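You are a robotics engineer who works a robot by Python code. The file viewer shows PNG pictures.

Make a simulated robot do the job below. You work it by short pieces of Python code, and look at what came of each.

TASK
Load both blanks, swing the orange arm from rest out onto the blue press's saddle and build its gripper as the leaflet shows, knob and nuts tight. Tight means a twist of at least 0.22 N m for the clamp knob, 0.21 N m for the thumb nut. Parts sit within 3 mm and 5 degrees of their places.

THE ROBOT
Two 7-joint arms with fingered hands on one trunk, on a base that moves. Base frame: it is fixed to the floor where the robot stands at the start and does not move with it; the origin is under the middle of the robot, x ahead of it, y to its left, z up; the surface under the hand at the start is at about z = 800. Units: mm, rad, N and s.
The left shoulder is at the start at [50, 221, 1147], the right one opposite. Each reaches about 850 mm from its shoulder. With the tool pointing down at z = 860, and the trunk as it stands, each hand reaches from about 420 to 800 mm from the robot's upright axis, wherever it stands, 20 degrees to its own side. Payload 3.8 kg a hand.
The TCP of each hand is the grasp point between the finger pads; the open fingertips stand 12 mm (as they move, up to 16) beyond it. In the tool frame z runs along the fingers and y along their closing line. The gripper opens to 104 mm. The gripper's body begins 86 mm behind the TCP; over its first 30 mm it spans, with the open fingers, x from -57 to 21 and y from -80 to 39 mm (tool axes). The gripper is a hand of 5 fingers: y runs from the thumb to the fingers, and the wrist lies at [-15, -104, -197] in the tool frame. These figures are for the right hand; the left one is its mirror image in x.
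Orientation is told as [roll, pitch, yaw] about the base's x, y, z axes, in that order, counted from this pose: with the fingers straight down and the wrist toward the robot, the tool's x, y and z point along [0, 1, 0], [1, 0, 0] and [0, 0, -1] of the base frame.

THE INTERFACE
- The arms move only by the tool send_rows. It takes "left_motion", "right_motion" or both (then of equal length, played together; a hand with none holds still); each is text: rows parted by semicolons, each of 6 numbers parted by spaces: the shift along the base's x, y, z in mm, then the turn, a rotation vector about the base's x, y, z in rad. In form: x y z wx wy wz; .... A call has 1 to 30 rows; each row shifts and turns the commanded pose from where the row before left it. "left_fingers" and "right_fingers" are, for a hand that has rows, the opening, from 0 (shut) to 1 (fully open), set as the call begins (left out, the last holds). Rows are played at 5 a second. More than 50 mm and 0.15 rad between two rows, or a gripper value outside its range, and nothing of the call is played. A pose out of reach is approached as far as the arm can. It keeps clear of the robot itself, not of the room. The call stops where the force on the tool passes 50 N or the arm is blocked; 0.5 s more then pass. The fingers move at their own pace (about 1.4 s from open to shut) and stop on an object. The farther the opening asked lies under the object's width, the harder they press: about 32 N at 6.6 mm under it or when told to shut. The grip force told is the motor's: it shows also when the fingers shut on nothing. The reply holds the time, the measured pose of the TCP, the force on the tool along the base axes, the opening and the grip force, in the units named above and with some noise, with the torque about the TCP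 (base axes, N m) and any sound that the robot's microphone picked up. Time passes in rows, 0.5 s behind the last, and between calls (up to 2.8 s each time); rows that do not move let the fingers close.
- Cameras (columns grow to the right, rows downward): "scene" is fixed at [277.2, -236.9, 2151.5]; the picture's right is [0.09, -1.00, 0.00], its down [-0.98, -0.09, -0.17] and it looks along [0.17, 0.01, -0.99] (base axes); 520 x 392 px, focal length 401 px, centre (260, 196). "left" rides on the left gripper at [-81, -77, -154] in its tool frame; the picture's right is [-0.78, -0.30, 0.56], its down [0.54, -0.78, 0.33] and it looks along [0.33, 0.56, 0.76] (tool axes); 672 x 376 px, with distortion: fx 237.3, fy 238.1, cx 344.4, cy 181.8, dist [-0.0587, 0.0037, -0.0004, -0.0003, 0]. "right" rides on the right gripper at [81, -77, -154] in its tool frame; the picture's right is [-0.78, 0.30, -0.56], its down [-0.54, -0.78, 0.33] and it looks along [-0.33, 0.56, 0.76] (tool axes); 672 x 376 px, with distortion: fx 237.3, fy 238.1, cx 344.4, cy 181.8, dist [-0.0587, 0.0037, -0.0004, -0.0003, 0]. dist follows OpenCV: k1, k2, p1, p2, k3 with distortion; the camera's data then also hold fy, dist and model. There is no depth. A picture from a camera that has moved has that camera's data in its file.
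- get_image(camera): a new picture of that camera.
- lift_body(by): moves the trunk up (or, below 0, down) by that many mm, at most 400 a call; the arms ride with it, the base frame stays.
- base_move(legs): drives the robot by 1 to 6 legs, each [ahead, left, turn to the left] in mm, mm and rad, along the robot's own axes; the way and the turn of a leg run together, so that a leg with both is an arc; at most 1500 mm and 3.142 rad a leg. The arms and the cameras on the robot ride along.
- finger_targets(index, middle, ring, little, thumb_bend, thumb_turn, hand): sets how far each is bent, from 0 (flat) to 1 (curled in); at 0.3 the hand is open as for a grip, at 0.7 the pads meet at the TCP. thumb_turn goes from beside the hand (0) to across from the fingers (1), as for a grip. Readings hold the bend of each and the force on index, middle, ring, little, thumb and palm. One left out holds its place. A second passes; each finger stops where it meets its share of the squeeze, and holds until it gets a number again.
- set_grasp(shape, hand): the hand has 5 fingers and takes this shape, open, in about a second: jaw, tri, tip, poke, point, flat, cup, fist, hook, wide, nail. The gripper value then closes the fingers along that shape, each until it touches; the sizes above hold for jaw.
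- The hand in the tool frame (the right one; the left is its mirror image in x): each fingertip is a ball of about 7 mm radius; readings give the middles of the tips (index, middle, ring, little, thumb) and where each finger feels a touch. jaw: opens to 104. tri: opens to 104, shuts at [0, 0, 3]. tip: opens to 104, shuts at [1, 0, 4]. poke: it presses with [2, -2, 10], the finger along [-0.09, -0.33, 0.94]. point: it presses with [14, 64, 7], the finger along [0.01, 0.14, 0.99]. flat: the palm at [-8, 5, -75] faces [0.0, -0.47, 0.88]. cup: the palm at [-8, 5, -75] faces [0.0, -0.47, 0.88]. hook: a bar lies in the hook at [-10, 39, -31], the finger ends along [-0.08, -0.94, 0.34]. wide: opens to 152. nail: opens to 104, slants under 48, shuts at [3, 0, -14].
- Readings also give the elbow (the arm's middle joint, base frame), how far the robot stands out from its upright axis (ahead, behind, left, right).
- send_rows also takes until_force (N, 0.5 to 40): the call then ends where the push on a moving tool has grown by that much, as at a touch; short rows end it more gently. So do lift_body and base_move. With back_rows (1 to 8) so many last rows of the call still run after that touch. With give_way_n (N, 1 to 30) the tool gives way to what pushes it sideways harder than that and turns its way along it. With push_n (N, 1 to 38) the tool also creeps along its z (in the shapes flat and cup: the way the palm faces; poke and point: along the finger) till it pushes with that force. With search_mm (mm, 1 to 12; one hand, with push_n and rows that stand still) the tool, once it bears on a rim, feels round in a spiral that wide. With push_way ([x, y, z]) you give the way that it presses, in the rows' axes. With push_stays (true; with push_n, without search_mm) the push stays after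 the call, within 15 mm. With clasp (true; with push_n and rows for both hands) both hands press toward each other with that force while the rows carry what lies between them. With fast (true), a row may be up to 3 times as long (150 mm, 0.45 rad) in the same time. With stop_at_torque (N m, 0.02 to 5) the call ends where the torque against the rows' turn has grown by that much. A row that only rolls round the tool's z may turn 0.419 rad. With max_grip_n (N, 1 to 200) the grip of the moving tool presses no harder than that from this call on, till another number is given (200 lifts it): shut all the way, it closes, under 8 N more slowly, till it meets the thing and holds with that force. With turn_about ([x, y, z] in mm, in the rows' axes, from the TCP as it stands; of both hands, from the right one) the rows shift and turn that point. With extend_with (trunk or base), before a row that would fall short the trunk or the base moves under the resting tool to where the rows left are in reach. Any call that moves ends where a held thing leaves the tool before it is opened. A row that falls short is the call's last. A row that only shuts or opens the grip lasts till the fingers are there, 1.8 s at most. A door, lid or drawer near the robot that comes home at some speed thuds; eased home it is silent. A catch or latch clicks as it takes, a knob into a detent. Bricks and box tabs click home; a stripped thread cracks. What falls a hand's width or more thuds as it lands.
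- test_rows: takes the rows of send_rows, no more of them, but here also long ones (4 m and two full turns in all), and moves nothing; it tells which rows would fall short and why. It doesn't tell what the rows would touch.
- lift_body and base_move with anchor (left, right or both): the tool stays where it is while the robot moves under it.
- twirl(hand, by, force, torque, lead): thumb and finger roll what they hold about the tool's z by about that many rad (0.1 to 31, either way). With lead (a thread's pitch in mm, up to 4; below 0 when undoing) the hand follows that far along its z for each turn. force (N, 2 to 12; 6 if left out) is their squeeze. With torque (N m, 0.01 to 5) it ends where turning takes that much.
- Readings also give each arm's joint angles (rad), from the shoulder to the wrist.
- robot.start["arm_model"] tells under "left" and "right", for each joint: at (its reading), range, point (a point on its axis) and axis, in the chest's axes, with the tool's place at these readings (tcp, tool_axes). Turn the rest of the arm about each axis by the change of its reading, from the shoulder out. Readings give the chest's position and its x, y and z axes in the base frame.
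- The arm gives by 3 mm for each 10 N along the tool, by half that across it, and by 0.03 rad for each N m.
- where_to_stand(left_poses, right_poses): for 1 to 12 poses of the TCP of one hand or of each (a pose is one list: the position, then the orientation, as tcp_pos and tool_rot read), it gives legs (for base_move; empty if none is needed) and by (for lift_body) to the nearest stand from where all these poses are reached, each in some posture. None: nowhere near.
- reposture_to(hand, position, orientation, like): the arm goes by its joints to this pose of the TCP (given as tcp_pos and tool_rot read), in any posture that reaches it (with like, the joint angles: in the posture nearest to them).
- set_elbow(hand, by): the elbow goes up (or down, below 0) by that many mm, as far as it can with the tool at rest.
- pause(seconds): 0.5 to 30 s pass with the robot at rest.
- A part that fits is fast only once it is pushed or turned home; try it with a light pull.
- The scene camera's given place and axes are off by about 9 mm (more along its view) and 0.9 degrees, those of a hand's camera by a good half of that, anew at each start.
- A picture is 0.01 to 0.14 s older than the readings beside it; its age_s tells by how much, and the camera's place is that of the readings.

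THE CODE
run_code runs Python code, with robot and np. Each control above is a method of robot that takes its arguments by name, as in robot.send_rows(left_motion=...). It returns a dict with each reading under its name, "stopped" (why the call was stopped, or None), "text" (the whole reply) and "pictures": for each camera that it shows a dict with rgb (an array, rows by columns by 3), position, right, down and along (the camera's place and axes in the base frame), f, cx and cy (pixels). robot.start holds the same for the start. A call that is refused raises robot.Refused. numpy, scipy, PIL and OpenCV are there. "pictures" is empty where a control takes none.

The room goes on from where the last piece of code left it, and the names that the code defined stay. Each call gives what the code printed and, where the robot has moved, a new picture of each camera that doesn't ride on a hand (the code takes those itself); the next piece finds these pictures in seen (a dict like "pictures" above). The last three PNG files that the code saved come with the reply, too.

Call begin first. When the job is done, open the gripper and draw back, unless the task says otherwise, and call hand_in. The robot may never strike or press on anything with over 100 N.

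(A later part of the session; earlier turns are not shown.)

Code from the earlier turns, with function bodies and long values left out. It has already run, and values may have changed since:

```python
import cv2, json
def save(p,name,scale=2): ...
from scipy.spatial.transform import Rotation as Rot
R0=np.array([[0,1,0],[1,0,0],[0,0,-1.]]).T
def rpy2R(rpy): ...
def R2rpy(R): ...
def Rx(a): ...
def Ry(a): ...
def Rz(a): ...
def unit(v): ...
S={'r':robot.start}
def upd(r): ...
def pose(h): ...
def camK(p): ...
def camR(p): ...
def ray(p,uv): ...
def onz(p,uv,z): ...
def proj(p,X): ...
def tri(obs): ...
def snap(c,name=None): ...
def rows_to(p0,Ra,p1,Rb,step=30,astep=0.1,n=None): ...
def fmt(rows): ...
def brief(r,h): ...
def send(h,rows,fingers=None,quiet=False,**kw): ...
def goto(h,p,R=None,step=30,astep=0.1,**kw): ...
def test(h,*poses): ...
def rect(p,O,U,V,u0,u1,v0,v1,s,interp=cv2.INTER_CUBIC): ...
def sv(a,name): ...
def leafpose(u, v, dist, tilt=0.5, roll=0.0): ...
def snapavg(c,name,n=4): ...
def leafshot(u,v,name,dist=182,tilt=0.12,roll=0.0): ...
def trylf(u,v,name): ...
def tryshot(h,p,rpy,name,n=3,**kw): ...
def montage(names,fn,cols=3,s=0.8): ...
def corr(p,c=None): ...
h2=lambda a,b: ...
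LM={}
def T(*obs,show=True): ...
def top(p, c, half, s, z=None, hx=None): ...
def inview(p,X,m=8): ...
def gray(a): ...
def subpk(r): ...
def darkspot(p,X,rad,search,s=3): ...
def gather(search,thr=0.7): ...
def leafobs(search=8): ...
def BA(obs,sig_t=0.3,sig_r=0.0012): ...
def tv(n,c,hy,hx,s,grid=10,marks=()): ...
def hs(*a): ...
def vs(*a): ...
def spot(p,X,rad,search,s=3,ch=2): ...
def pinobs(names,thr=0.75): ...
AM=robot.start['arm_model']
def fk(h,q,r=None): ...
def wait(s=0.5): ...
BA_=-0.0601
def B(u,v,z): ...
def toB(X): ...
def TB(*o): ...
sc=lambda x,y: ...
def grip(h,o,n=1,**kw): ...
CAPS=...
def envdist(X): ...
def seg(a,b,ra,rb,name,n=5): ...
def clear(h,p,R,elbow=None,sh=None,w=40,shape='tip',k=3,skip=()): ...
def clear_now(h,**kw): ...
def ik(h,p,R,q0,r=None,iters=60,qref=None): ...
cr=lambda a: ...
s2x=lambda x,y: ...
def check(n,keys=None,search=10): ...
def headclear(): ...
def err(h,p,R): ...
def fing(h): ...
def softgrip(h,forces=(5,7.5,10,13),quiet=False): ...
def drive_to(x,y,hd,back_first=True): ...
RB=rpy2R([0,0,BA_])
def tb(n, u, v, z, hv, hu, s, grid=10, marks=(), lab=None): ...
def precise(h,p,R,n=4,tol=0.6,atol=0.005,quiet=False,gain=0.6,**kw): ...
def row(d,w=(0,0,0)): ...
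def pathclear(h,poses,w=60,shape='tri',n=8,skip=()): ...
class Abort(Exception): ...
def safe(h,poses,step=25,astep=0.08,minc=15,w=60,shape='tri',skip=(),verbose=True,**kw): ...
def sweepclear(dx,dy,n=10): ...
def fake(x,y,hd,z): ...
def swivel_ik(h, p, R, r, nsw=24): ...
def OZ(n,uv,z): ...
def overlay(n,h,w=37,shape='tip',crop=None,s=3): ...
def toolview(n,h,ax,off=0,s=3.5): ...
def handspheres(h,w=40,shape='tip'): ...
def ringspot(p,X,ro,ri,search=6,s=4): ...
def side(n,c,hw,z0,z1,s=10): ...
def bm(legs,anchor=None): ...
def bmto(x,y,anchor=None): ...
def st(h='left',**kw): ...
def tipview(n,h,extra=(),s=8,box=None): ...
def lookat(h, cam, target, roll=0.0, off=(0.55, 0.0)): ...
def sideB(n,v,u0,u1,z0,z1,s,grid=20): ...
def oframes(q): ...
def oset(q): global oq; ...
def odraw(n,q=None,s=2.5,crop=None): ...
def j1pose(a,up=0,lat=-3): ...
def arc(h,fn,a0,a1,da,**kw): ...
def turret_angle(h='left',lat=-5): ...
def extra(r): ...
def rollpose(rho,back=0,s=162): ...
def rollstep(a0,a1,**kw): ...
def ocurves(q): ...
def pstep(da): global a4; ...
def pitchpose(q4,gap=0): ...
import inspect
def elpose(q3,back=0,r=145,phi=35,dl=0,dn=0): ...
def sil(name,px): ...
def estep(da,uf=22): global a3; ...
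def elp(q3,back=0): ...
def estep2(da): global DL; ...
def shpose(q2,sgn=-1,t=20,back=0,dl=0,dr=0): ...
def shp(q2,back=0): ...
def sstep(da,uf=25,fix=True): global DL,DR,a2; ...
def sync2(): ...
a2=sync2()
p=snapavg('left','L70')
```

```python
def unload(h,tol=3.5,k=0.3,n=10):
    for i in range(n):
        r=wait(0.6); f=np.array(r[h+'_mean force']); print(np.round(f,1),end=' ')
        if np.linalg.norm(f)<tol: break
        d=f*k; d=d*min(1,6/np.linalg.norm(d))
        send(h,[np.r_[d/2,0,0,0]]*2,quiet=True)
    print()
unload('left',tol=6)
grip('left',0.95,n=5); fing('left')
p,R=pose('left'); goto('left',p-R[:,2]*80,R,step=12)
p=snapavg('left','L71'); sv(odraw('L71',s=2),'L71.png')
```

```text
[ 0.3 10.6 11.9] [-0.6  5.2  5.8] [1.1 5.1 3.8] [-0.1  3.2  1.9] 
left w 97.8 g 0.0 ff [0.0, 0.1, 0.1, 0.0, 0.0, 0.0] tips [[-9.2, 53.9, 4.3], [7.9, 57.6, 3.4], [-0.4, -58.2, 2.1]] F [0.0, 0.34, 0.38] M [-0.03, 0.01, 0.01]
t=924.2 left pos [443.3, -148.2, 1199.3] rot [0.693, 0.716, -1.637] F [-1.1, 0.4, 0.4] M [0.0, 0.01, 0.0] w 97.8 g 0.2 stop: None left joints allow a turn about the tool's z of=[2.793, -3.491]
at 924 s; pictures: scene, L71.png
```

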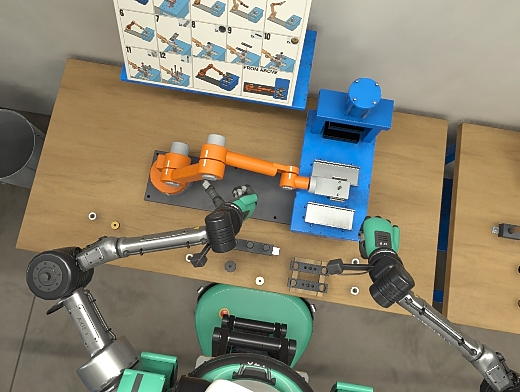

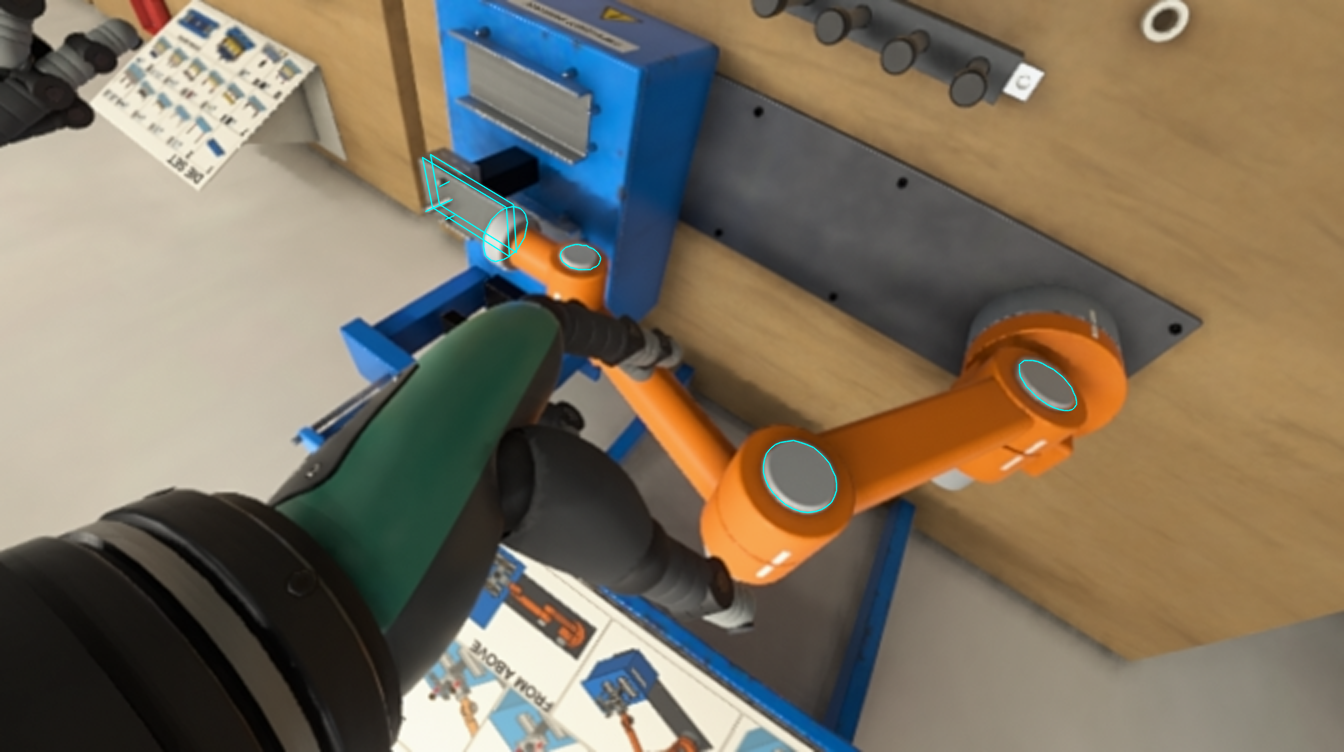

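```python
grip('left',0.3,n=3)
safe('left',[(B(-170,300,1230),Rz(BA_-0.5)@R0)],w=30)
upd(robot.set_grasp(shape='tri',hand='right')); grip('right',0.3,n=5)
def trylook(h,cams,tg,rolls=(0,-0.5,0.5,1.0,-1.0),off=(0.55,0.0),w=30,show=True):
    out=[]
    for cam in cams:
      for roll in rolls:
        pl=lookat(h,cam,tg,roll=roll,off=off); c=clear(h,*pl,w=w,shape='tri',k=1)[0]; pc=pathclear(h,[pl],w=w)[0]
        p0,Ra=pose(h); t=robot.test_rows(**{h+'_motion':fmt(rows_to(p0,Ra,*pl,n=1))})['text'].split('\n')[0]
        if show: print(len(out),toB(cam),roll,toB(pl[0]),R2rpy(pl[1]),c,pc,t[:60])
        out.append(pl)
    return out
c=trylook('right',[B(-10,-130,1110),B(-60,-120,1120)],B(0,0,1062),rolls=(0,0.6,1.2,1.8))
```

```text
left [ 355.3 -140.3 1231.9] elbow [141.8, 211.7, 1330.0] [(115, 'o_el', 'finger'), (123, 'o_up', 'finger')]
0 [ -10. -130. 1110.] 0 [ 52.24  -9.25 976.76] [ 1.02 -0.18  0.32] (-15, 'bed', 'knuckle') (-15, 'bed', 'knuckle') right hand would fall short: row 1 (row 1: the arm is stretc
1 [ -10. -130. 1110.] 0.6 [  85.93    0.46 1010.09] [ 0.74 -0.57  0.6 ] (2, 'blankB', 'thumb') (-6, 'o_pl1', 'thumb') right hand would fall short: row 1 (row 1: the arm is stretc
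2 [ -10. -130. 1110.] 1.2 [  98.73   14.61 1051.08] [ 0.26 -0.82  1.08] (12, 'frame', 'knuckle') (10, 'saddle', 'thumb') right hand would fall short: row 1 (row 1: the arm is stretc
3 [ -10. -130. 1110.] 1.8 [  90.58   30.59 1092.65] [-0.4  -0.83  1.74] (31, 'cyl', 'knuckle') (17, 'o_stud', 'thumb') right hand would fall short: row 1 (row 1: the arm is stretc
4 [ -60. -120. 1120.] 0 [ 64.15 -41.36 999.14] [ 0.81 -0.41  0.12] (-4, 'blankB', 'thumb') (-4, 'blankB', 'thumb') every row is in reach
5 [ -60. -120. 1120.] 0.6 [  89.23  -35.16 1037.91] [ 0.42 -0.71  0.52] (28, 'blankB', 'thumb') (20, 'o_pl1', 'thumb') every row is in reach
6 [ -60. -120. 1120.] 1.2 [  95.58  -18.14 1079.68] [-0.16 -0.81  1.12] (33, 'frame', 'knuckle') (24, 'o_pl3', 'thumb') every row is in reach
7 [ -60. -120. 1120.] 1.8 [  81.53    7.15 1117.49] [-0.73 -0.64  1.7 ] (51, 'o_pl3', 'thumb') (39, 'o_stud', 'thumb') every row is in reach
at 934 s; pictures: scene
```

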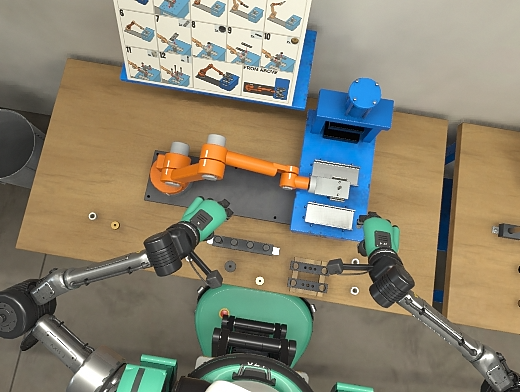

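```python
def margin(h,q):
    lim=np.array(AM[h]['range']); return np.minimum(q-lim[:,0],lim[:,1]-q).min()
def ikpath(h,poses,q=None,r=None,n=6,start=None):
    q=np.array(S['r'][h+'_joint angles']) if q is None else q
    p0,Ra=start or pose(h); mm=9
    for p1,Rb in poses:
        wv=Rot.from_matrix(Rb@Ra.T).as_rotvec()
        for k in np.linspace(0,1,n+1)[1:]:
            q,pts,o=ik(h,p0+(p1-p0)*k,Rot.from_rotvec(wv*k).as_matrix()@Ra,q,r,iters=25)
            if not o: return None,None,-1
            mm=min(mm,margin(h,q))
        p0,Ra=p1,Rb
    return q,pts,mm
def findlook(h,cam,tg,offs=((1.0,0),(0.9,-0.35),(0.9,0.35),(0.6,-0.45),(0.6,0.45)),rolls=np.arange(-2,2.1,0.4),w=30,top=4,minc=20):
    out=[]
    for off in offs:
        for roll in rolls:
            pl=lookat(h,cam,tg,roll=roll,off=off); c=clear(h,*pl,w=w,shape='tri',k=1)[0]
            if c[0]<minc: continue
            q,pts,mm=ikpath(h,[pl],n=4)
            if mm<0.03: continue
            c=clear(h,*pl,pts[3],pts[1],w=w,shape='tri',k=1)[0]
            out.append((min(c[0],60)+60*min(margin(h,q),0.5),off,round(roll,1),c,round(margin(h,q),2),pl))
    out.sort(key=lambda a:-a[0])
    for o in out[:top]: print(o[1:5],toB(o[5][0]),R2rpy(o[5][1]),pathclear(h,[o[5]],w=w))
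    return [o[5] for o in out]
cL=findlook('left',B(-110,70,1110),B(0,0,1066))
cR=findlook('right',B(-30,-130,1100),B(0,0,1066))
```

```text
((1.0, 0), np.float64(-2.0), (74, 'o_fl', 'cam'), np.float64(0.66)) [  34.22  -17.58 1197.96] [ 1.48 -0.33 -1.87] [(74, 'o_fl', 'cam')]
((1.0, 0), np.float64(-1.6), (72, 'o_fl', 'thumb'), np.float64(0.71)) [  62.45   36.2  1182.97] [ 1.26 -0.73 -1.61] [(72, 'o_fl', 'thumb')]
((0.9, -0.35), np.float64(-2.0), (76, 'o_fl', 'cam'), np.float64(0.69)) [  61.4    44.04 1188.44] [ 1.38 -0.46 -1.5 ] [(76, 'o_fl', 'cam')]
((0.9, 0.35), np.float64(-2.0), (61, 'o_stud', 'thumb'), np.float64(0.6)) [   8.04  -65.21 1173.17] [ 1.37 -0.21 -2.11] [(61, 'o_stud', 'thumb')]
((1.0, 0), np.float64(2.0), (48, 'cyl', 'knuckle'), np.float64(0.36)) [  98.11   -3.8  1162.19] [-1.06 -0.99  2.03] [(48, 'cyl', 'knuckle')]
at 934 s; pictures: none, as the robot has not moved
```

```python
print(S['r']['trunk travel left (down, up)'])
safe('right',[(B(-170,-235,1100),RB)],w=30)
pl=lookat('left',B(-125,60,1130),B(0,0,1066),roll=-0.8,off=(1.0,0)); print(toB(pl[0]),R2rpy(pl[1]),clear('left',*pl,w=30,shape='tri'),pathclear('left',[pl],w=30))
safe('left',[pl],w=30)
p=snapavg('left','L72'); sv(odraw('L72',s=2),'L72.png')
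p=snapavg('right','R72'); sv(odraw('R72',s=2),'R72.png')
```

```text
[-390.0, 66.0]
right [ 322.9 -672.9 1101.2] elbow [-100.4, -766.6, 1312.4] [(187, 'bed', 'finger'), (190, 'body', 'finger')]
[  58.57  110.02 1127.36] [ 0.38 -0.95 -0.56] [(10, 'o_wr', 'thumb'), (23, 'o_link', 'thumb'), (39, 'o_fore', 'thumb')] [(10, 'o_wr', 'thumb')]
Traceback (most recent call last):
  File "code137", line 5, in <module>
    safe('left',[pl],w=30)
    ~~~~^^^^^^^^^^^^^^^^^^
  File "code51", line 5, in safe
    if min(c)[0]<minc: raise Abort(f'clearance {c}')
                       ^^^^^^^^^^^^^^^^^^^^^^^^^^^^^
Abort: clearance [(10, 'o_wr', 'thumb')]
at 937 s; pictures: scene
```

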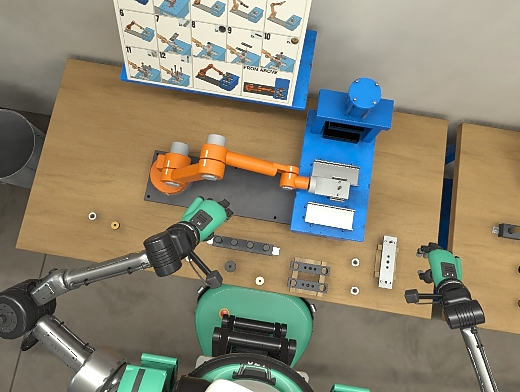

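```python
pl=lookat('left',B(-110,70,1115),B(0,0,1066),roll=-1.5,off=(1.0,0)); print(toB(pl[0]),R2rpy(pl[1]),clear('left',*pl,w=30,shape='tri'),pathclear('left',[pl],w=30))
safe('left',[pl],w=30)
p=snapavg('left','L72'); sv(cv2.resize(p['rgb'],None,fx=2,fy=2,interpolation=cv2.INTER_CUBIC),'L72.png');  sv(odraw('L72',s=5,crop=(450,80,672,290)),'L72z.png')
p=snapavg('right','R72'); sv(odraw('R72',s=2),'R72.png')
```

```text
[  68.63   45.95 1175.97] [ 1.14 -0.78 -1.5 ] [(67, 'o_link', 'thumb'), (68, 'o_fl', 'thumb'), (71, 'o_wr', 'wrist')] [(67, 'o_link', 'thumb')]
left [ 579.1 -407.  1175.3] elbow [244.6, 13.5, 1187.2] [(67, 'o_fl', 'thumb'), (67, 'o_link', 'thumb')]
at 941 s; pictures: scene, L72.png, L72z.png, R72.png
```

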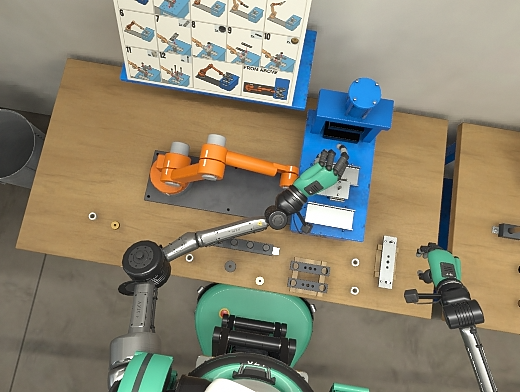

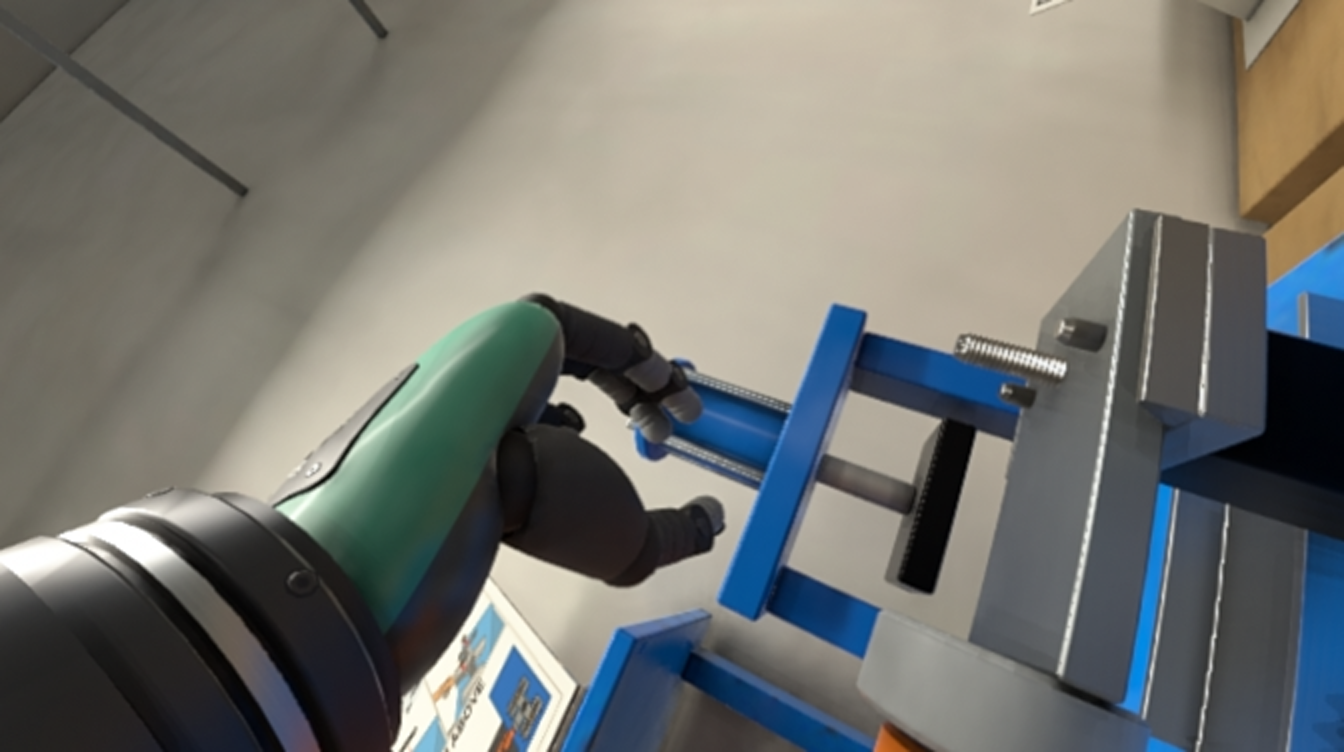

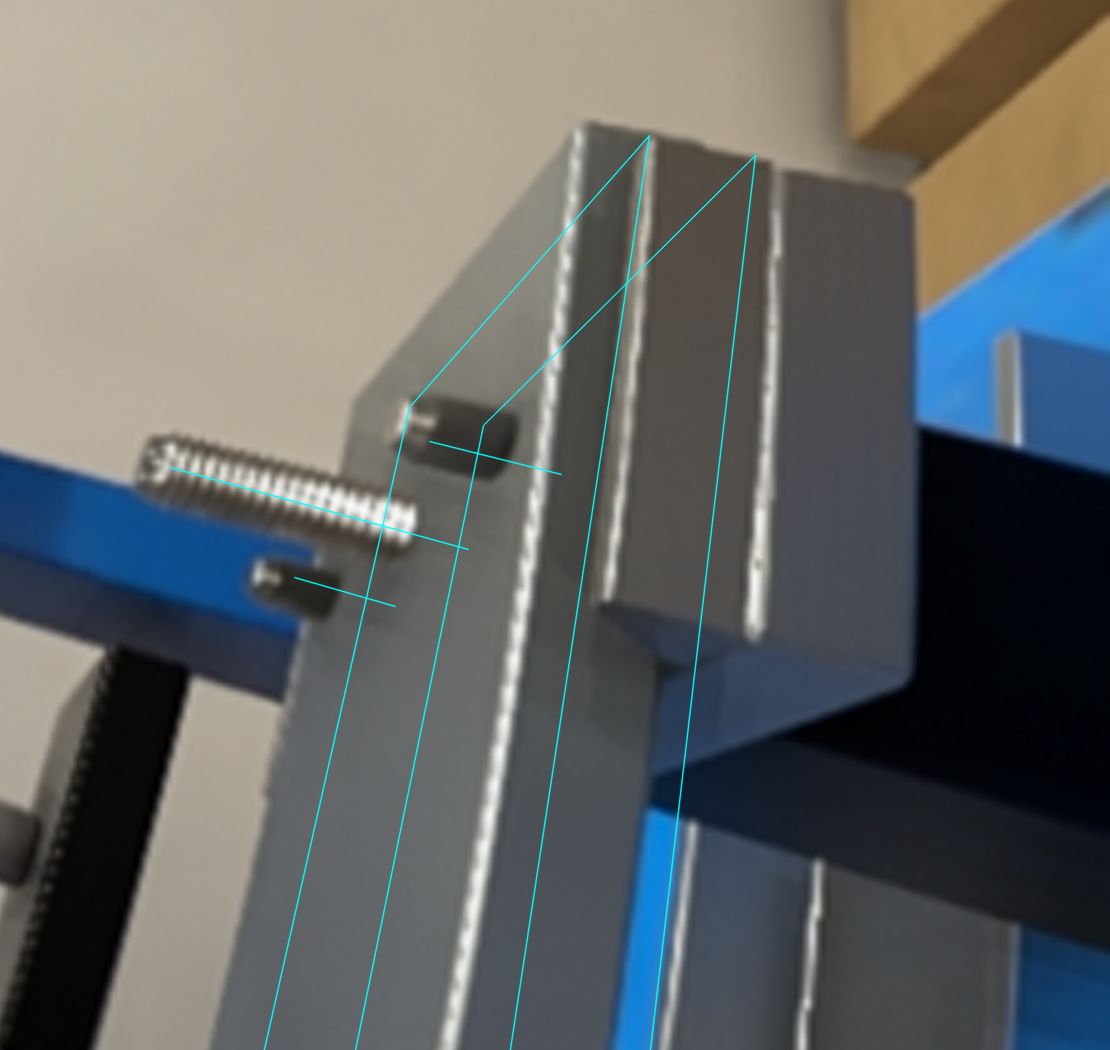

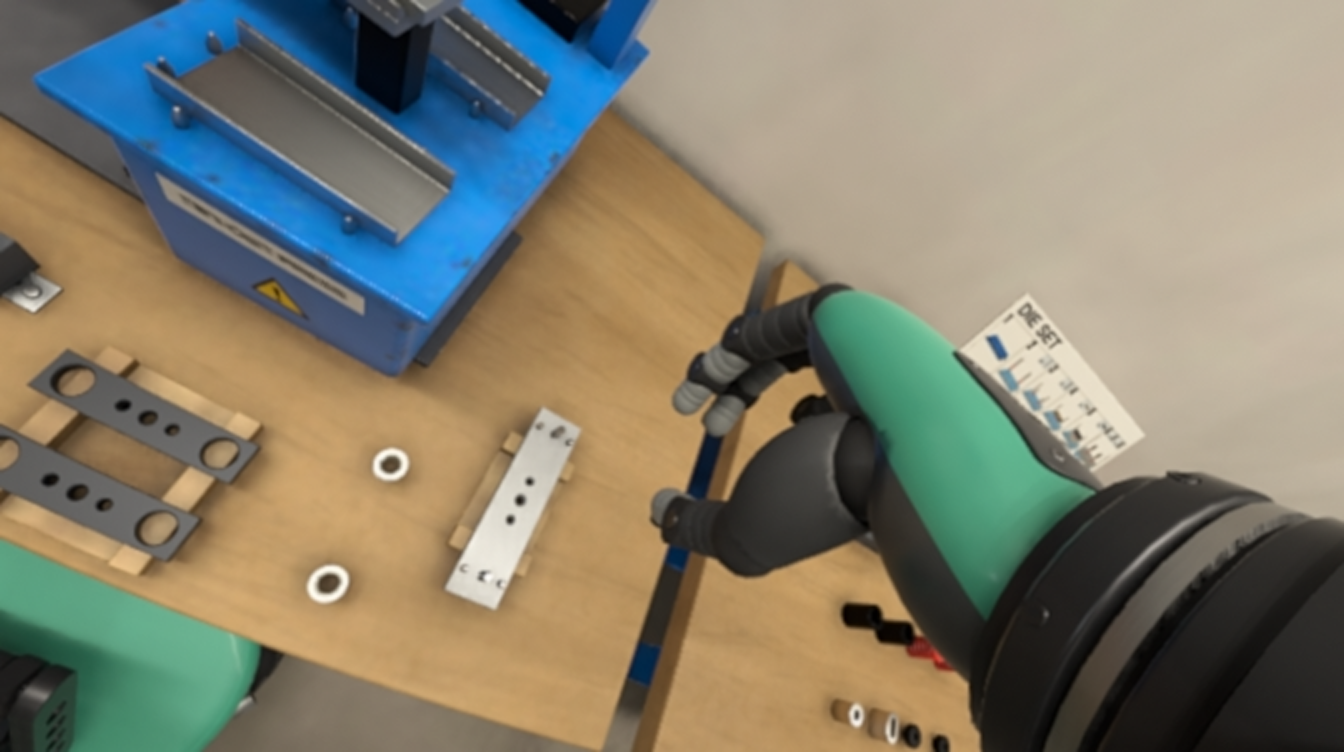

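```python
pl=lookat('left',B(-110,-30,1170),B(0,0,1066),roll=-1.0,off=(1.0,0)); print(toB(pl[0]),R2rpy(pl[1]),clear('left',*pl,w=30,shape='tri'),pathclear('left',[pl],w=30))
try:
    safe('left',[pl],w=30)
    p=snapavg('left','L73'); sv(cv2.resize(p['rgb'],None,fx=2,fy=2,interpolation=cv2.INTER_CUBIC),'L73.png')
except Abort as e: print(e)
CAPS['rh']=(np.array([0,0,1130.]),np.array([0,-100,1300.]),75); CAPS['bar']=(np.array([-80,0,1090.]),np.array([80,0,1090.]),25)
for cam in (B(-150,70,1110),B(-130,110,1110),B(-170,30,1120)):
    print(toB(cam)); cL=findlook('left',cam,B(0,0,1076),offs=((1.0,0),(1.1,-0.35),(1.1,0.35),(0.8,-0.45),(0.8,0.45)),rolls=np.arange(-1.2,1.3,0.4),top=3)
CAPS.pop('rh'); CAPS.pop('bar')
```

```text
[  67.73   36.92 1181.84] [ 1.04 -0.25 -0.86] [(70, 'cyl', 'finger'), (84, 'frame', 'finger'), (89, 'o_stud', 'thumb')] [(67, 'o_fl', 'thumb')]
left [ 575.1 -416.9 1182.3] elbow [267.0, -109.3, 1267.6] [(71, 'cyl', 'finger'), (86, 'frame', 'finger')]
[-150.   70. 1110.]
((1.1, 0.35), np.float64(-0.8), (28, 'rh', 'thumb'), np.float64(0.81)) [  25.61  100.02 1176.82] [ 0.86 -1.35 -1.15] [(-57, 'rh', 'palm')]
((1.0, 0), np.float64(-1.2), (20, 'rh', 'finger'), np.float64(0.81)) [  26.16   97.18 1176.59] [ 1.09 -1.04 -1.26] [(-57, 'rh', 'palm')]
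[-130.  110. 1110.]
((1.1, 0.35), np.float64(-1.2), (23, 'rh', 'thumb'), np.float64(0.72)) [  39.62   80.21 1190.92] [ 1.23 -1.25 -1.8 ] [(-57, 'rh', 'palm')]
((1.0, 0), np.float64(-1.2), (22, 'o_wr', 'thumb'), np.float64(0.87)) [  56.14  109.87 1149.45] [ 0.59 -1.18 -1.03] [(-57, 'rh', 'palm')]
[-170.   30. 1120.]
((1.1, 0.35), np.float64(-0.4), (37, 'rh', 'thumb'), np.float64(0.49)) [  -6.71  116.37 1165.65] [ 0.21 -1.35 -0.22] [(-57, 'rh', 'palm')]
((1.0, 0), np.float64(-0.8), (30, 'rh', 'finger'), np.float64(0.52)) [  -5.19  112.55 1167.21] [ 0.84 -1.08 -0.75] [(-57, 'rh', 'palm')]
((1.1, -0.35), np.float64(-1.2), (37, 'rh', 'finger'), np.float64(0.35)) [ -17.6   124.79 1183.19] [ 1.12 -0.87 -0.82] [(-57, 'rh', 'palm')]
at 944 s; pictures: scene, L73.png
```

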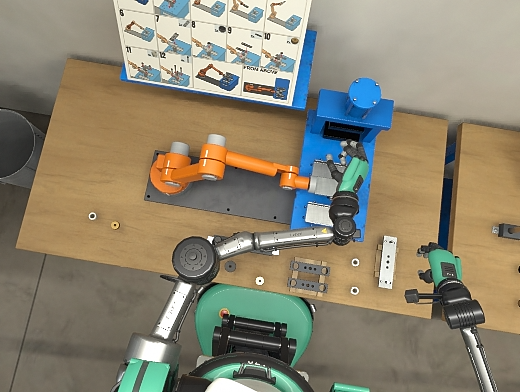

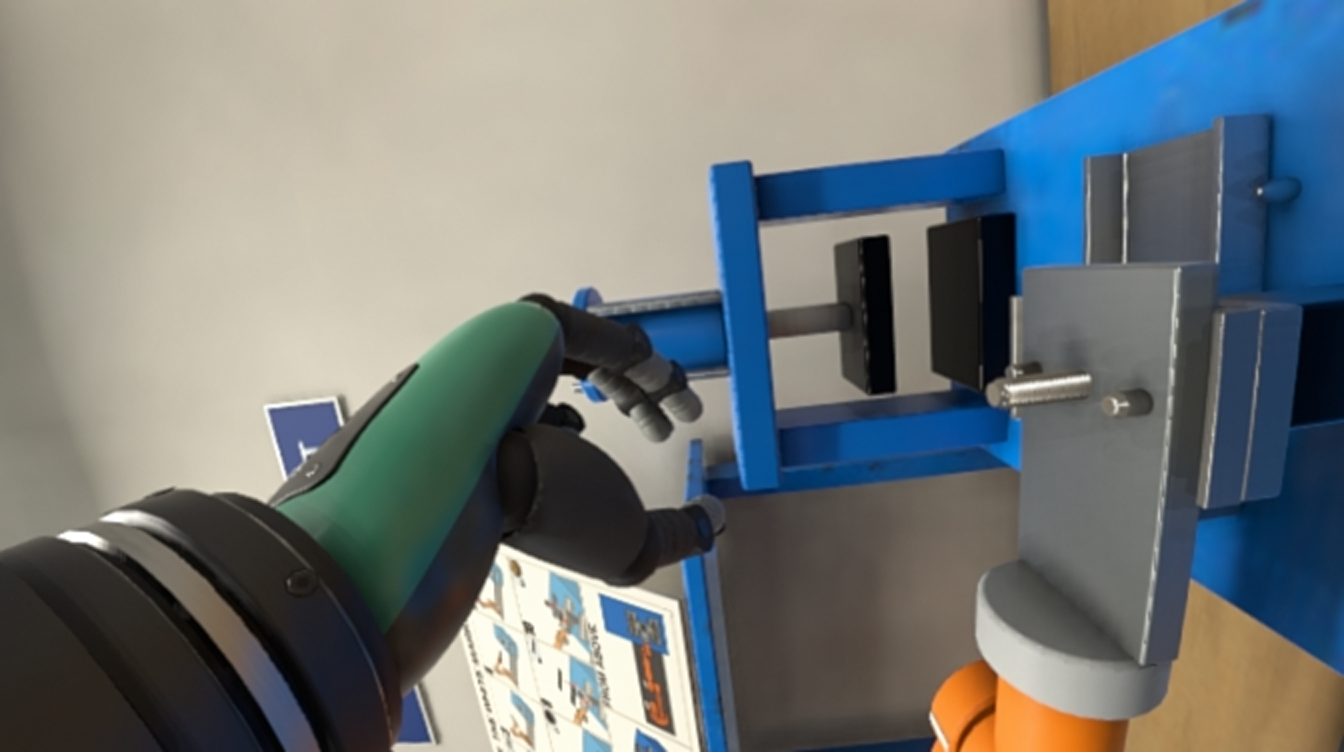

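```python
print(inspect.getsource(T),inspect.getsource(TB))
def z2(x,y,x0=450,y0=80,s=5): return ((x0+x/s)*2,(y0+y/s)*2)
print('stud top'); TB(('L72',z2(152,463)),('L73',(997,393)))
print('near dowel top'); TB(('L72',z2(410,428)),('L73',(1111,406)))
print('plate near tip corner top'); TB(('L72',z2(580,125)),('L73',(1177,266)))
print('plate far tip corner top'); TB(('L72',z2(352,402)),('L73',(1024,269)))
print('plate near root top'); TB(('L72',(1060,675)),('L73',(1143,660)))
print('lip top +v'); TB(('L72',z2(606,600)),('L73',(1202,505)))
print('saddle near top +v'); TB(('L72',z2(754,636)),('L73',(1243,502)))
print('saddle near bottom +v'); TB(('L72',z2(912,682)),('L73',(1281,497)))
pW=lookat('left',B(-165,75,1112),B(0,0,1076),roll=-0.5,off=(1.1,0.35)); print(toB(pW[0]),R2rpy(pW[1]),clear('left',*pW,w=30,shape='tri'),pathclear('left',[pW],w=30))
safe('left',[pW],w=30)
p=snapavg('left','L74'); sv(cv2.resize(p['rgb'],None,fx=2,fy=2,interpolation=cv2.INTER_CUBIC),'L74.png')
```

```text
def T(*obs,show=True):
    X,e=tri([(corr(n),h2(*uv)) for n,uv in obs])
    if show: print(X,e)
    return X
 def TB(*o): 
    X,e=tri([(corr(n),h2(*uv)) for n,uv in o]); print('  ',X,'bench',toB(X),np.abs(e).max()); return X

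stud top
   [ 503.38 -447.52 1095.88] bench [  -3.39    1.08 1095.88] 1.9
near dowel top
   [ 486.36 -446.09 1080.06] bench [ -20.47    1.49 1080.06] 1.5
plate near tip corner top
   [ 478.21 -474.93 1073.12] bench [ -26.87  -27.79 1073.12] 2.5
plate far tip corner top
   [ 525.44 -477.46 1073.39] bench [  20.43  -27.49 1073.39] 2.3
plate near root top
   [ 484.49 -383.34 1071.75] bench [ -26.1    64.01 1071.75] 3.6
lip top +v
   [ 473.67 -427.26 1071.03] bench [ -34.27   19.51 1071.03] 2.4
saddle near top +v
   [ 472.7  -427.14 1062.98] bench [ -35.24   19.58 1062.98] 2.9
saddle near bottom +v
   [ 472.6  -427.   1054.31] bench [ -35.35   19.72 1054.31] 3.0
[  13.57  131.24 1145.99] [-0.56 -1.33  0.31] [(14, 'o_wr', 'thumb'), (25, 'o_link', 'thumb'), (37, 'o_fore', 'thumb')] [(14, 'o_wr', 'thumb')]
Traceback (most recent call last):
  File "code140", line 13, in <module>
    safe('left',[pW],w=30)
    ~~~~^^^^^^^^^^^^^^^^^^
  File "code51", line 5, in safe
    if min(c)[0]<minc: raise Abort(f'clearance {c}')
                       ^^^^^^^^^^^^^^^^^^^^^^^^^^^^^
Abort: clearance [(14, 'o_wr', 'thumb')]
at 944 s; pictures: none, as the robot has not moved
```

```python
CAPS['rh']=(np.array([0,0,1130.]),np.array([0,-100,1300.]),75); CAPS['bar']=(np.array([-80,0,1090.]),np.array([80,0,1090.]),25)
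for cam in (B(-190,40,1120),B(-185,80,1125),B(-200,0,1125)):
    print(toB(cam)); cL=findlook('left',cam,B(0,0,1076),offs=((1.15,0),(1.1,-0.35),(1.1,0.35),(1.2,0.2)),rolls=np.arange(-1.2,0.5,0.2),top=3,minc=25)
CAPS.pop('rh'); CAPS.pop('bar')
```

```text
[-190.   40. 1120.]
((1.2, 0.2), np.float64(-0.6), (54, 'o_wr', 'thumb'), np.float64(0.42)) [ -30.43  129.08 1172.98] [ 0.59 -1.31 -0.54] [(-57, 'rh', 'palm')]
((1.15, 0), np.float64(-0.8), (53, 'rh', 'finger'), np.float64(0.41)) [ -30.79  129.49 1173.36] [ 0.83 -1.17 -0.72] [(-57, 'rh', 'palm')]
((1.2, 0.2), np.float64(-0.8), (46, 'rh', 'finger'), np.float64(0.52)) [ -29.48  108.52 1195.79] [ 1.15 -1.2  -1.13] [(-57, 'rh', 'palm')]
[-185.   80. 1125.]
((1.15, 0), np.float64(-1.0), (52, 'o_wr', 'thumb'), np.float64(0.63)) [ -10.42  135.23 1176.76] [ 0.82 -1.15 -0.91] [(-57, 'rh', 'palm')]
((1.2, 0.2), np.float64(-1.0), (50, 'rh', 'finger'), np.float64(0.65)) [ -13.04  114.32 1198.87] [ 1.13 -1.18 -1.3 ] [(-57, 'rh', 'palm')]
((1.2, 0.2), np.float64(-0.8), (49, 'o_wr', 'thumb'), np.float64(0.67)) [ -10.15  134.86 1176.23] [ 0.58 -1.29 -0.74] [(-57, 'rh', 'palm')]
[-200.   -0. 1125.]
((1.2, 0.2), np.float64(-0.4), (60, 'rh', 'finger'), np.float64(0.13)) [ -60.95  119.01 1177.01] [ 0.61 -1.29 -0.36] [(-57, 'rh', 'palm')]
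((1.1, 0.35), np.float64(-0.0), (58, 'o_wr', 'thumb'), np.float64(0.09)) [ -61.32  128.77 1144.75] [-0.59 -1.26  0.79] [(-57, 'rh', 'palm')]
((1.2, 0.2), np.float64(-0.2), (67, 'o_wr', 'thumb'), np.float64(0.04)) [ -67.01  133.33 1152.27] [-0.09 -1.28  0.37] [(-57, 'rh', 'palm')]
at 944 s; pictures: none, as the robot has not moved
```

```python
pW=lookat('left',B(-185,70,1125),B(0,0,1076),roll=-0.9,off=(1.15,0.0))
safe('left',[pW],w=30)
p=snapavg('left','L74'); sv(cv2.resize(p['rgb'],None,fx=2,fy=2,interpolation=cv2.INTER_CUBIC),'L74.png')
R90=Rz(BA_+np.pi/2)@R0
grip('right',0.55,n=3)
test('right',(np.array([334,-674,1000]),Rz(0.8)@R0),(np.array([334,-674,930]),R90),(np.array([334,-674,826]),R90))
print(S['r']['right_joint angles'])
q,pts,mm=ikpath('right',[(np.array([334,-674,1000]),Rz(0.8)@R0),(np.array([334,-674,930]),R90),(np.array([334,-674,826]),R90)]); print(q,mm)
```

```text
left [ 500.8 -309.3 1170.3] elbow [235.4, 53.6, 1192.0] [(48, 'o_wr', 'thumb'), (61, 'o_link', 'thumb')]
every row is in reach
right fingertips at the last pose, as now bent (base frame): [[327.0, -639.0, 820.0], [345.0, -639.0, 821.0], [358.0, -682.0, 880.0], [369.0, -684.0, 887.0], [332.0, -711.0, 822.0]]
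[1.642, 1.843, -1.681, 2.243, 1.223, -0.955, 0.513]
[ 1.18  1.06 -1.97  1.06  2.57 -1.02 -2.09] 0.28922623476997256
at 948 s; pictures: scene, L74.png
```

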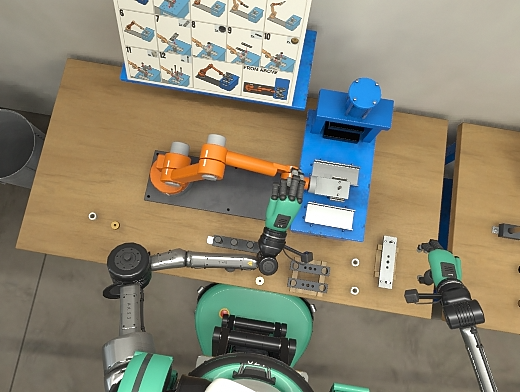

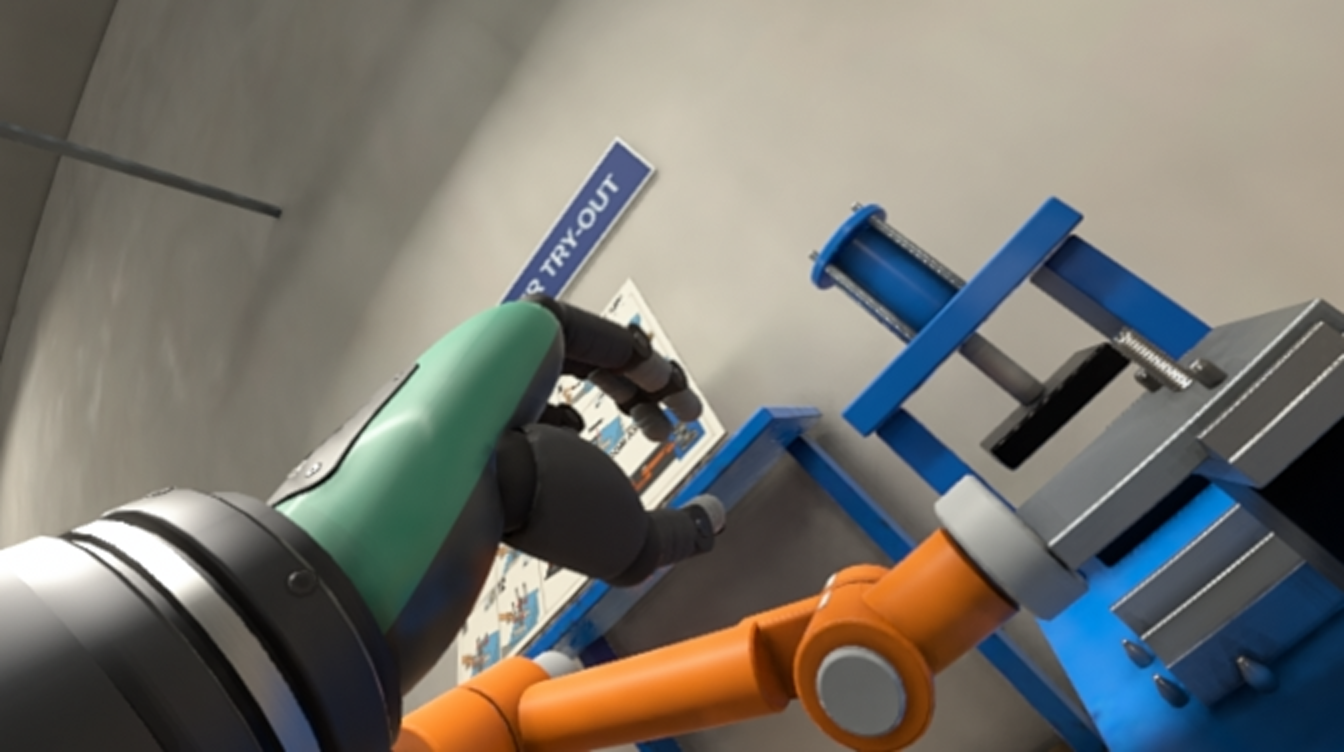

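```python
safe('right',[(np.array([334,-674,1000]),Rz(0.8)@R0)],w=58)
snapavg('right','R75')
safe('right',[(np.array([334,-674,890]),R90)],w=58)
p=snapavg('right','R76'); sv(cv2.resize(p['rgb'],None,fx=2,fy=2,interpolation=cv2.INTER_CUBIC),'R76.png')
check('R75');check('R76')
```

```text
right [ 333.7 -674.2  997.2] elbow [-37.5, -773.4, 1304.1] [(102, 'bed', 'finger'), (105, 'body', 'finger')]
right [ 335.  -673.9  892.5] elbow [71.3, -750.3, 1273.8] [(82, 'bed', 'finger'), (93, 'body', 'finger')]
R75 seen - map: [('railA', array([-1.1, -1.7])), ('railB', array([-1.3, -1.6])), ('bar', array([-0.1, -1.1]))]
R76 seen - map: [('railA', array([ 1.6, -1.8])), ('railB', array([ 1.4, -2.1]))]
at 953 s; pictures: scene, R76.png
```

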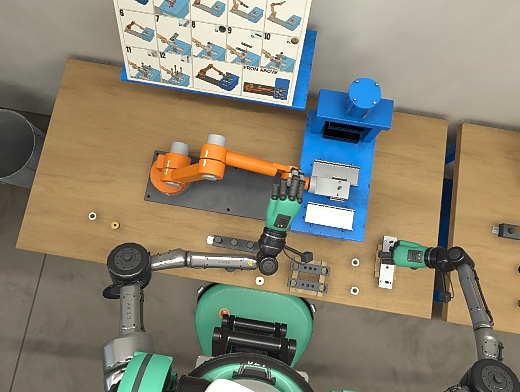

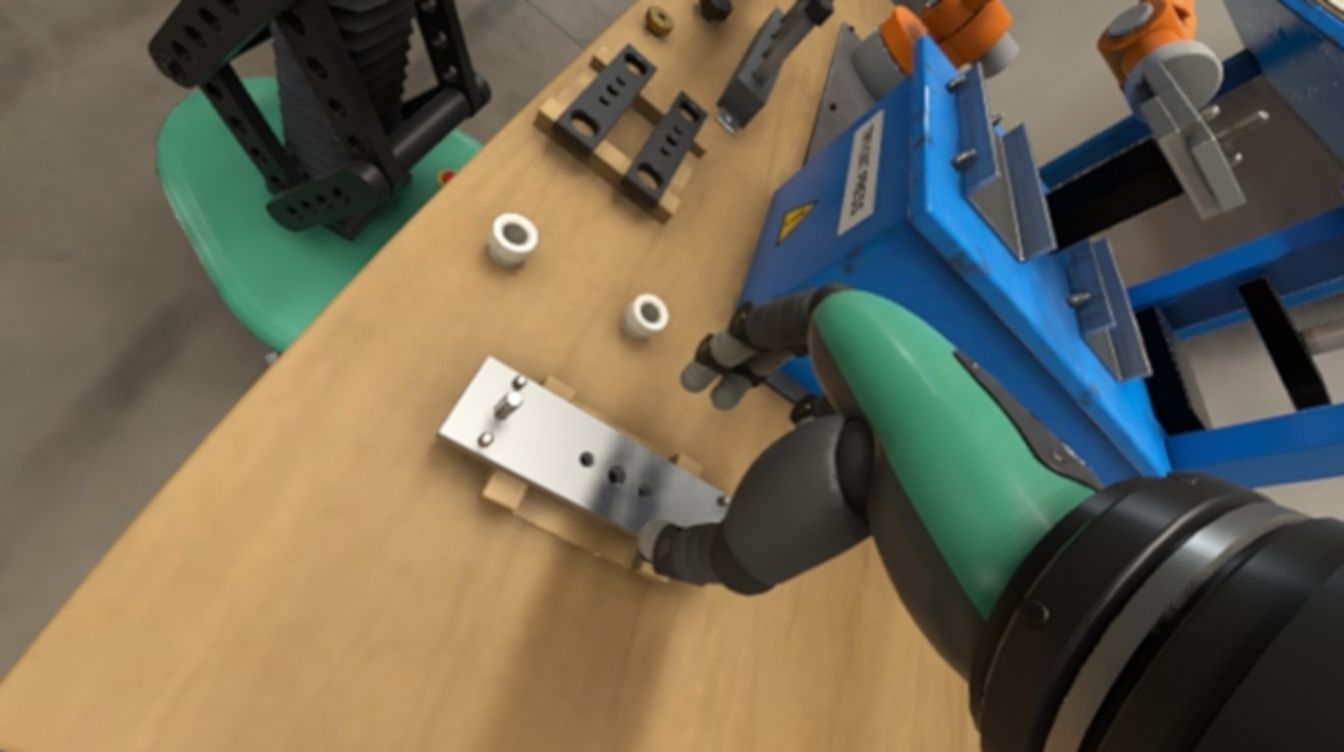

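```python
c=LM['bar']; print(c)
sv(hs([tv(n,[c[0],c[1],824],45,100,5) for n in('R72','R75','R76')]) if True else None,'bar_top.png')
```

```text
[ 333.37 -673.11  825.82]
Traceback (most recent call last):
  File "code144", line 3, in <module>
    sv(hs([tv(n,[c[0],c[1],824],45,100,5) for n in('R72','R75','R76')]) if True else None,'bar_top.png')
       ~~^^^^^^^^^^^^^^^^^^^^^^^^^^^^^^^^^^^^^^^^^^^^^^^^^^^^^^^^^^^^^^
  File "code18", line 22, in hs
    H=max(x.shape[0] for x in a); return np.hstack([np.pad(x,((0,H-x.shape[0]),(0,4),(0,0))) for x in a])
  File "code18", line 22, in <genexpr>
    H=max(x.shape[0] for x in a); return np.hstack([np.pad(x,((0,H-x.shape[0]),(0,4),(0,0))) for x in a])
          ^^^^^^^
AttributeError: 'list' object has no attribute 'shape'
at 953 s; pictures: none, as the robot has not moved
```

```python
sv(hs(*[tv(n,[c[0],c[1],825],45,100,5) for n in('R72','R75','R76')]),'bar_top.png')
```

```text
at 953 s; pictures: bar_top.png
```

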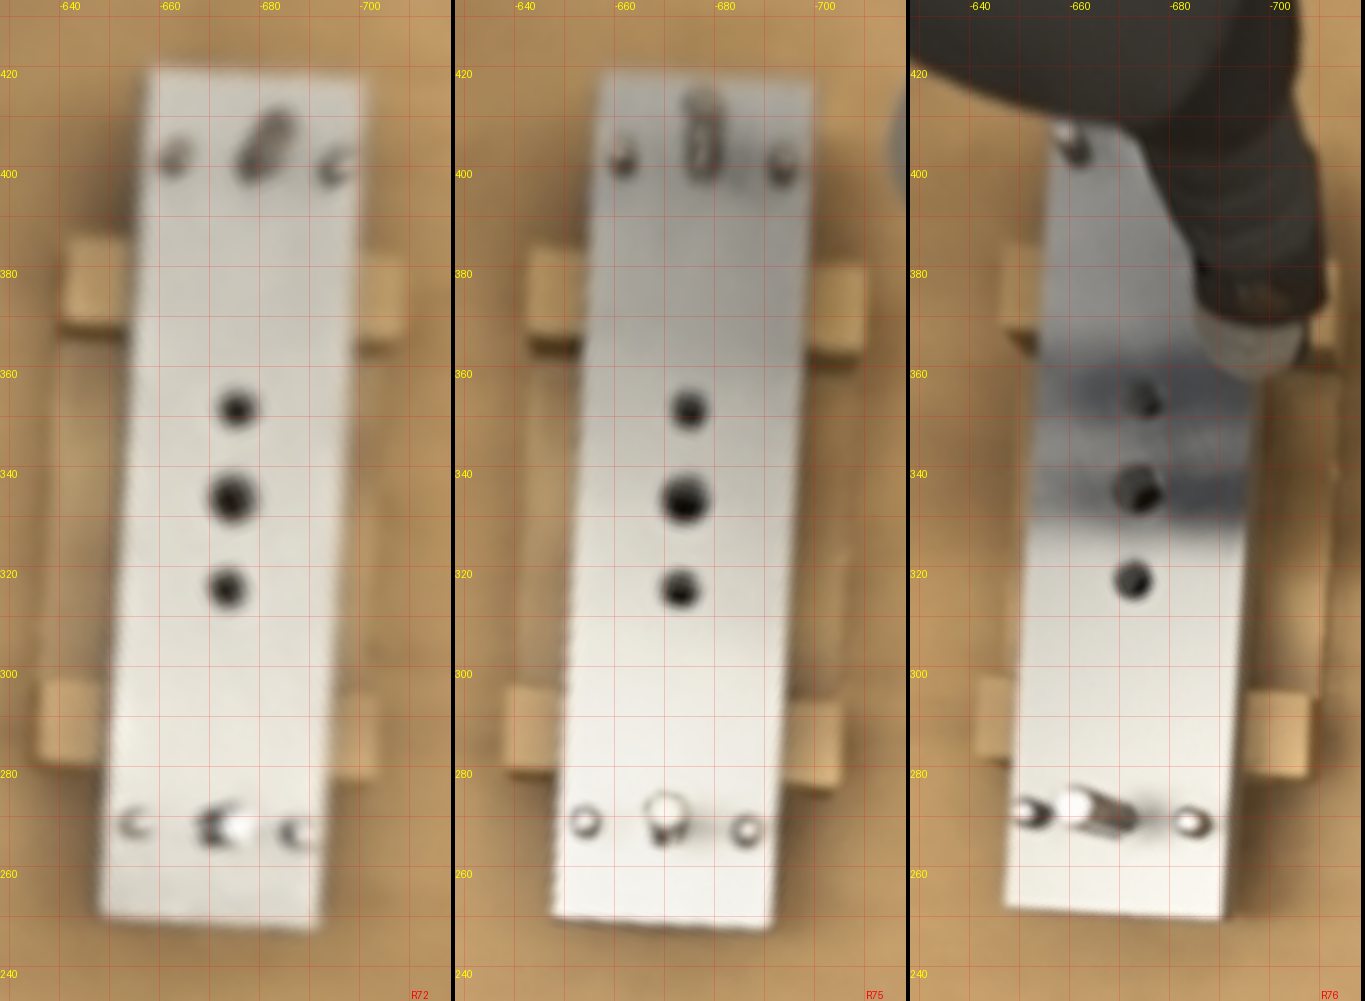

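```python
Rbar=Rz(-0.055+np.pi/2)@R0
precise('right',[335.2,-673.5,848],Rbar,step=15)
p=snapavg('right','R77'); 
t,R=pose('right')
sv(hs(tv('R77',[335,-673.5,825],45,100,5,marks=[(t[0],t[1])]),tipview('R77','right',s=6,box=80)),'bar_top2.png'); fing('right')
```

```text
right at [ 334.7 -673.6  848.9] bench [-158.19 -234.73  848.9 ] err [ 0.5  0.1 -0.9] [ 2.   -0.11 -1.2 ] F [0.1, -0.11, -0.28]
right w 56.5 g 0.1 ff [0.0, 0.0, 0.0, 0.1, 0.0, 0.1] tips [[9.4, 34.9, 4.9], [-8.7, 36.2, 3.4], [-1.1, -36.5, 3.2]] F [0.1, -0.11, -0.28] M [0.0, 0.0, 0.03]
at 958 s; pictures: scene, bar_top2.png
```

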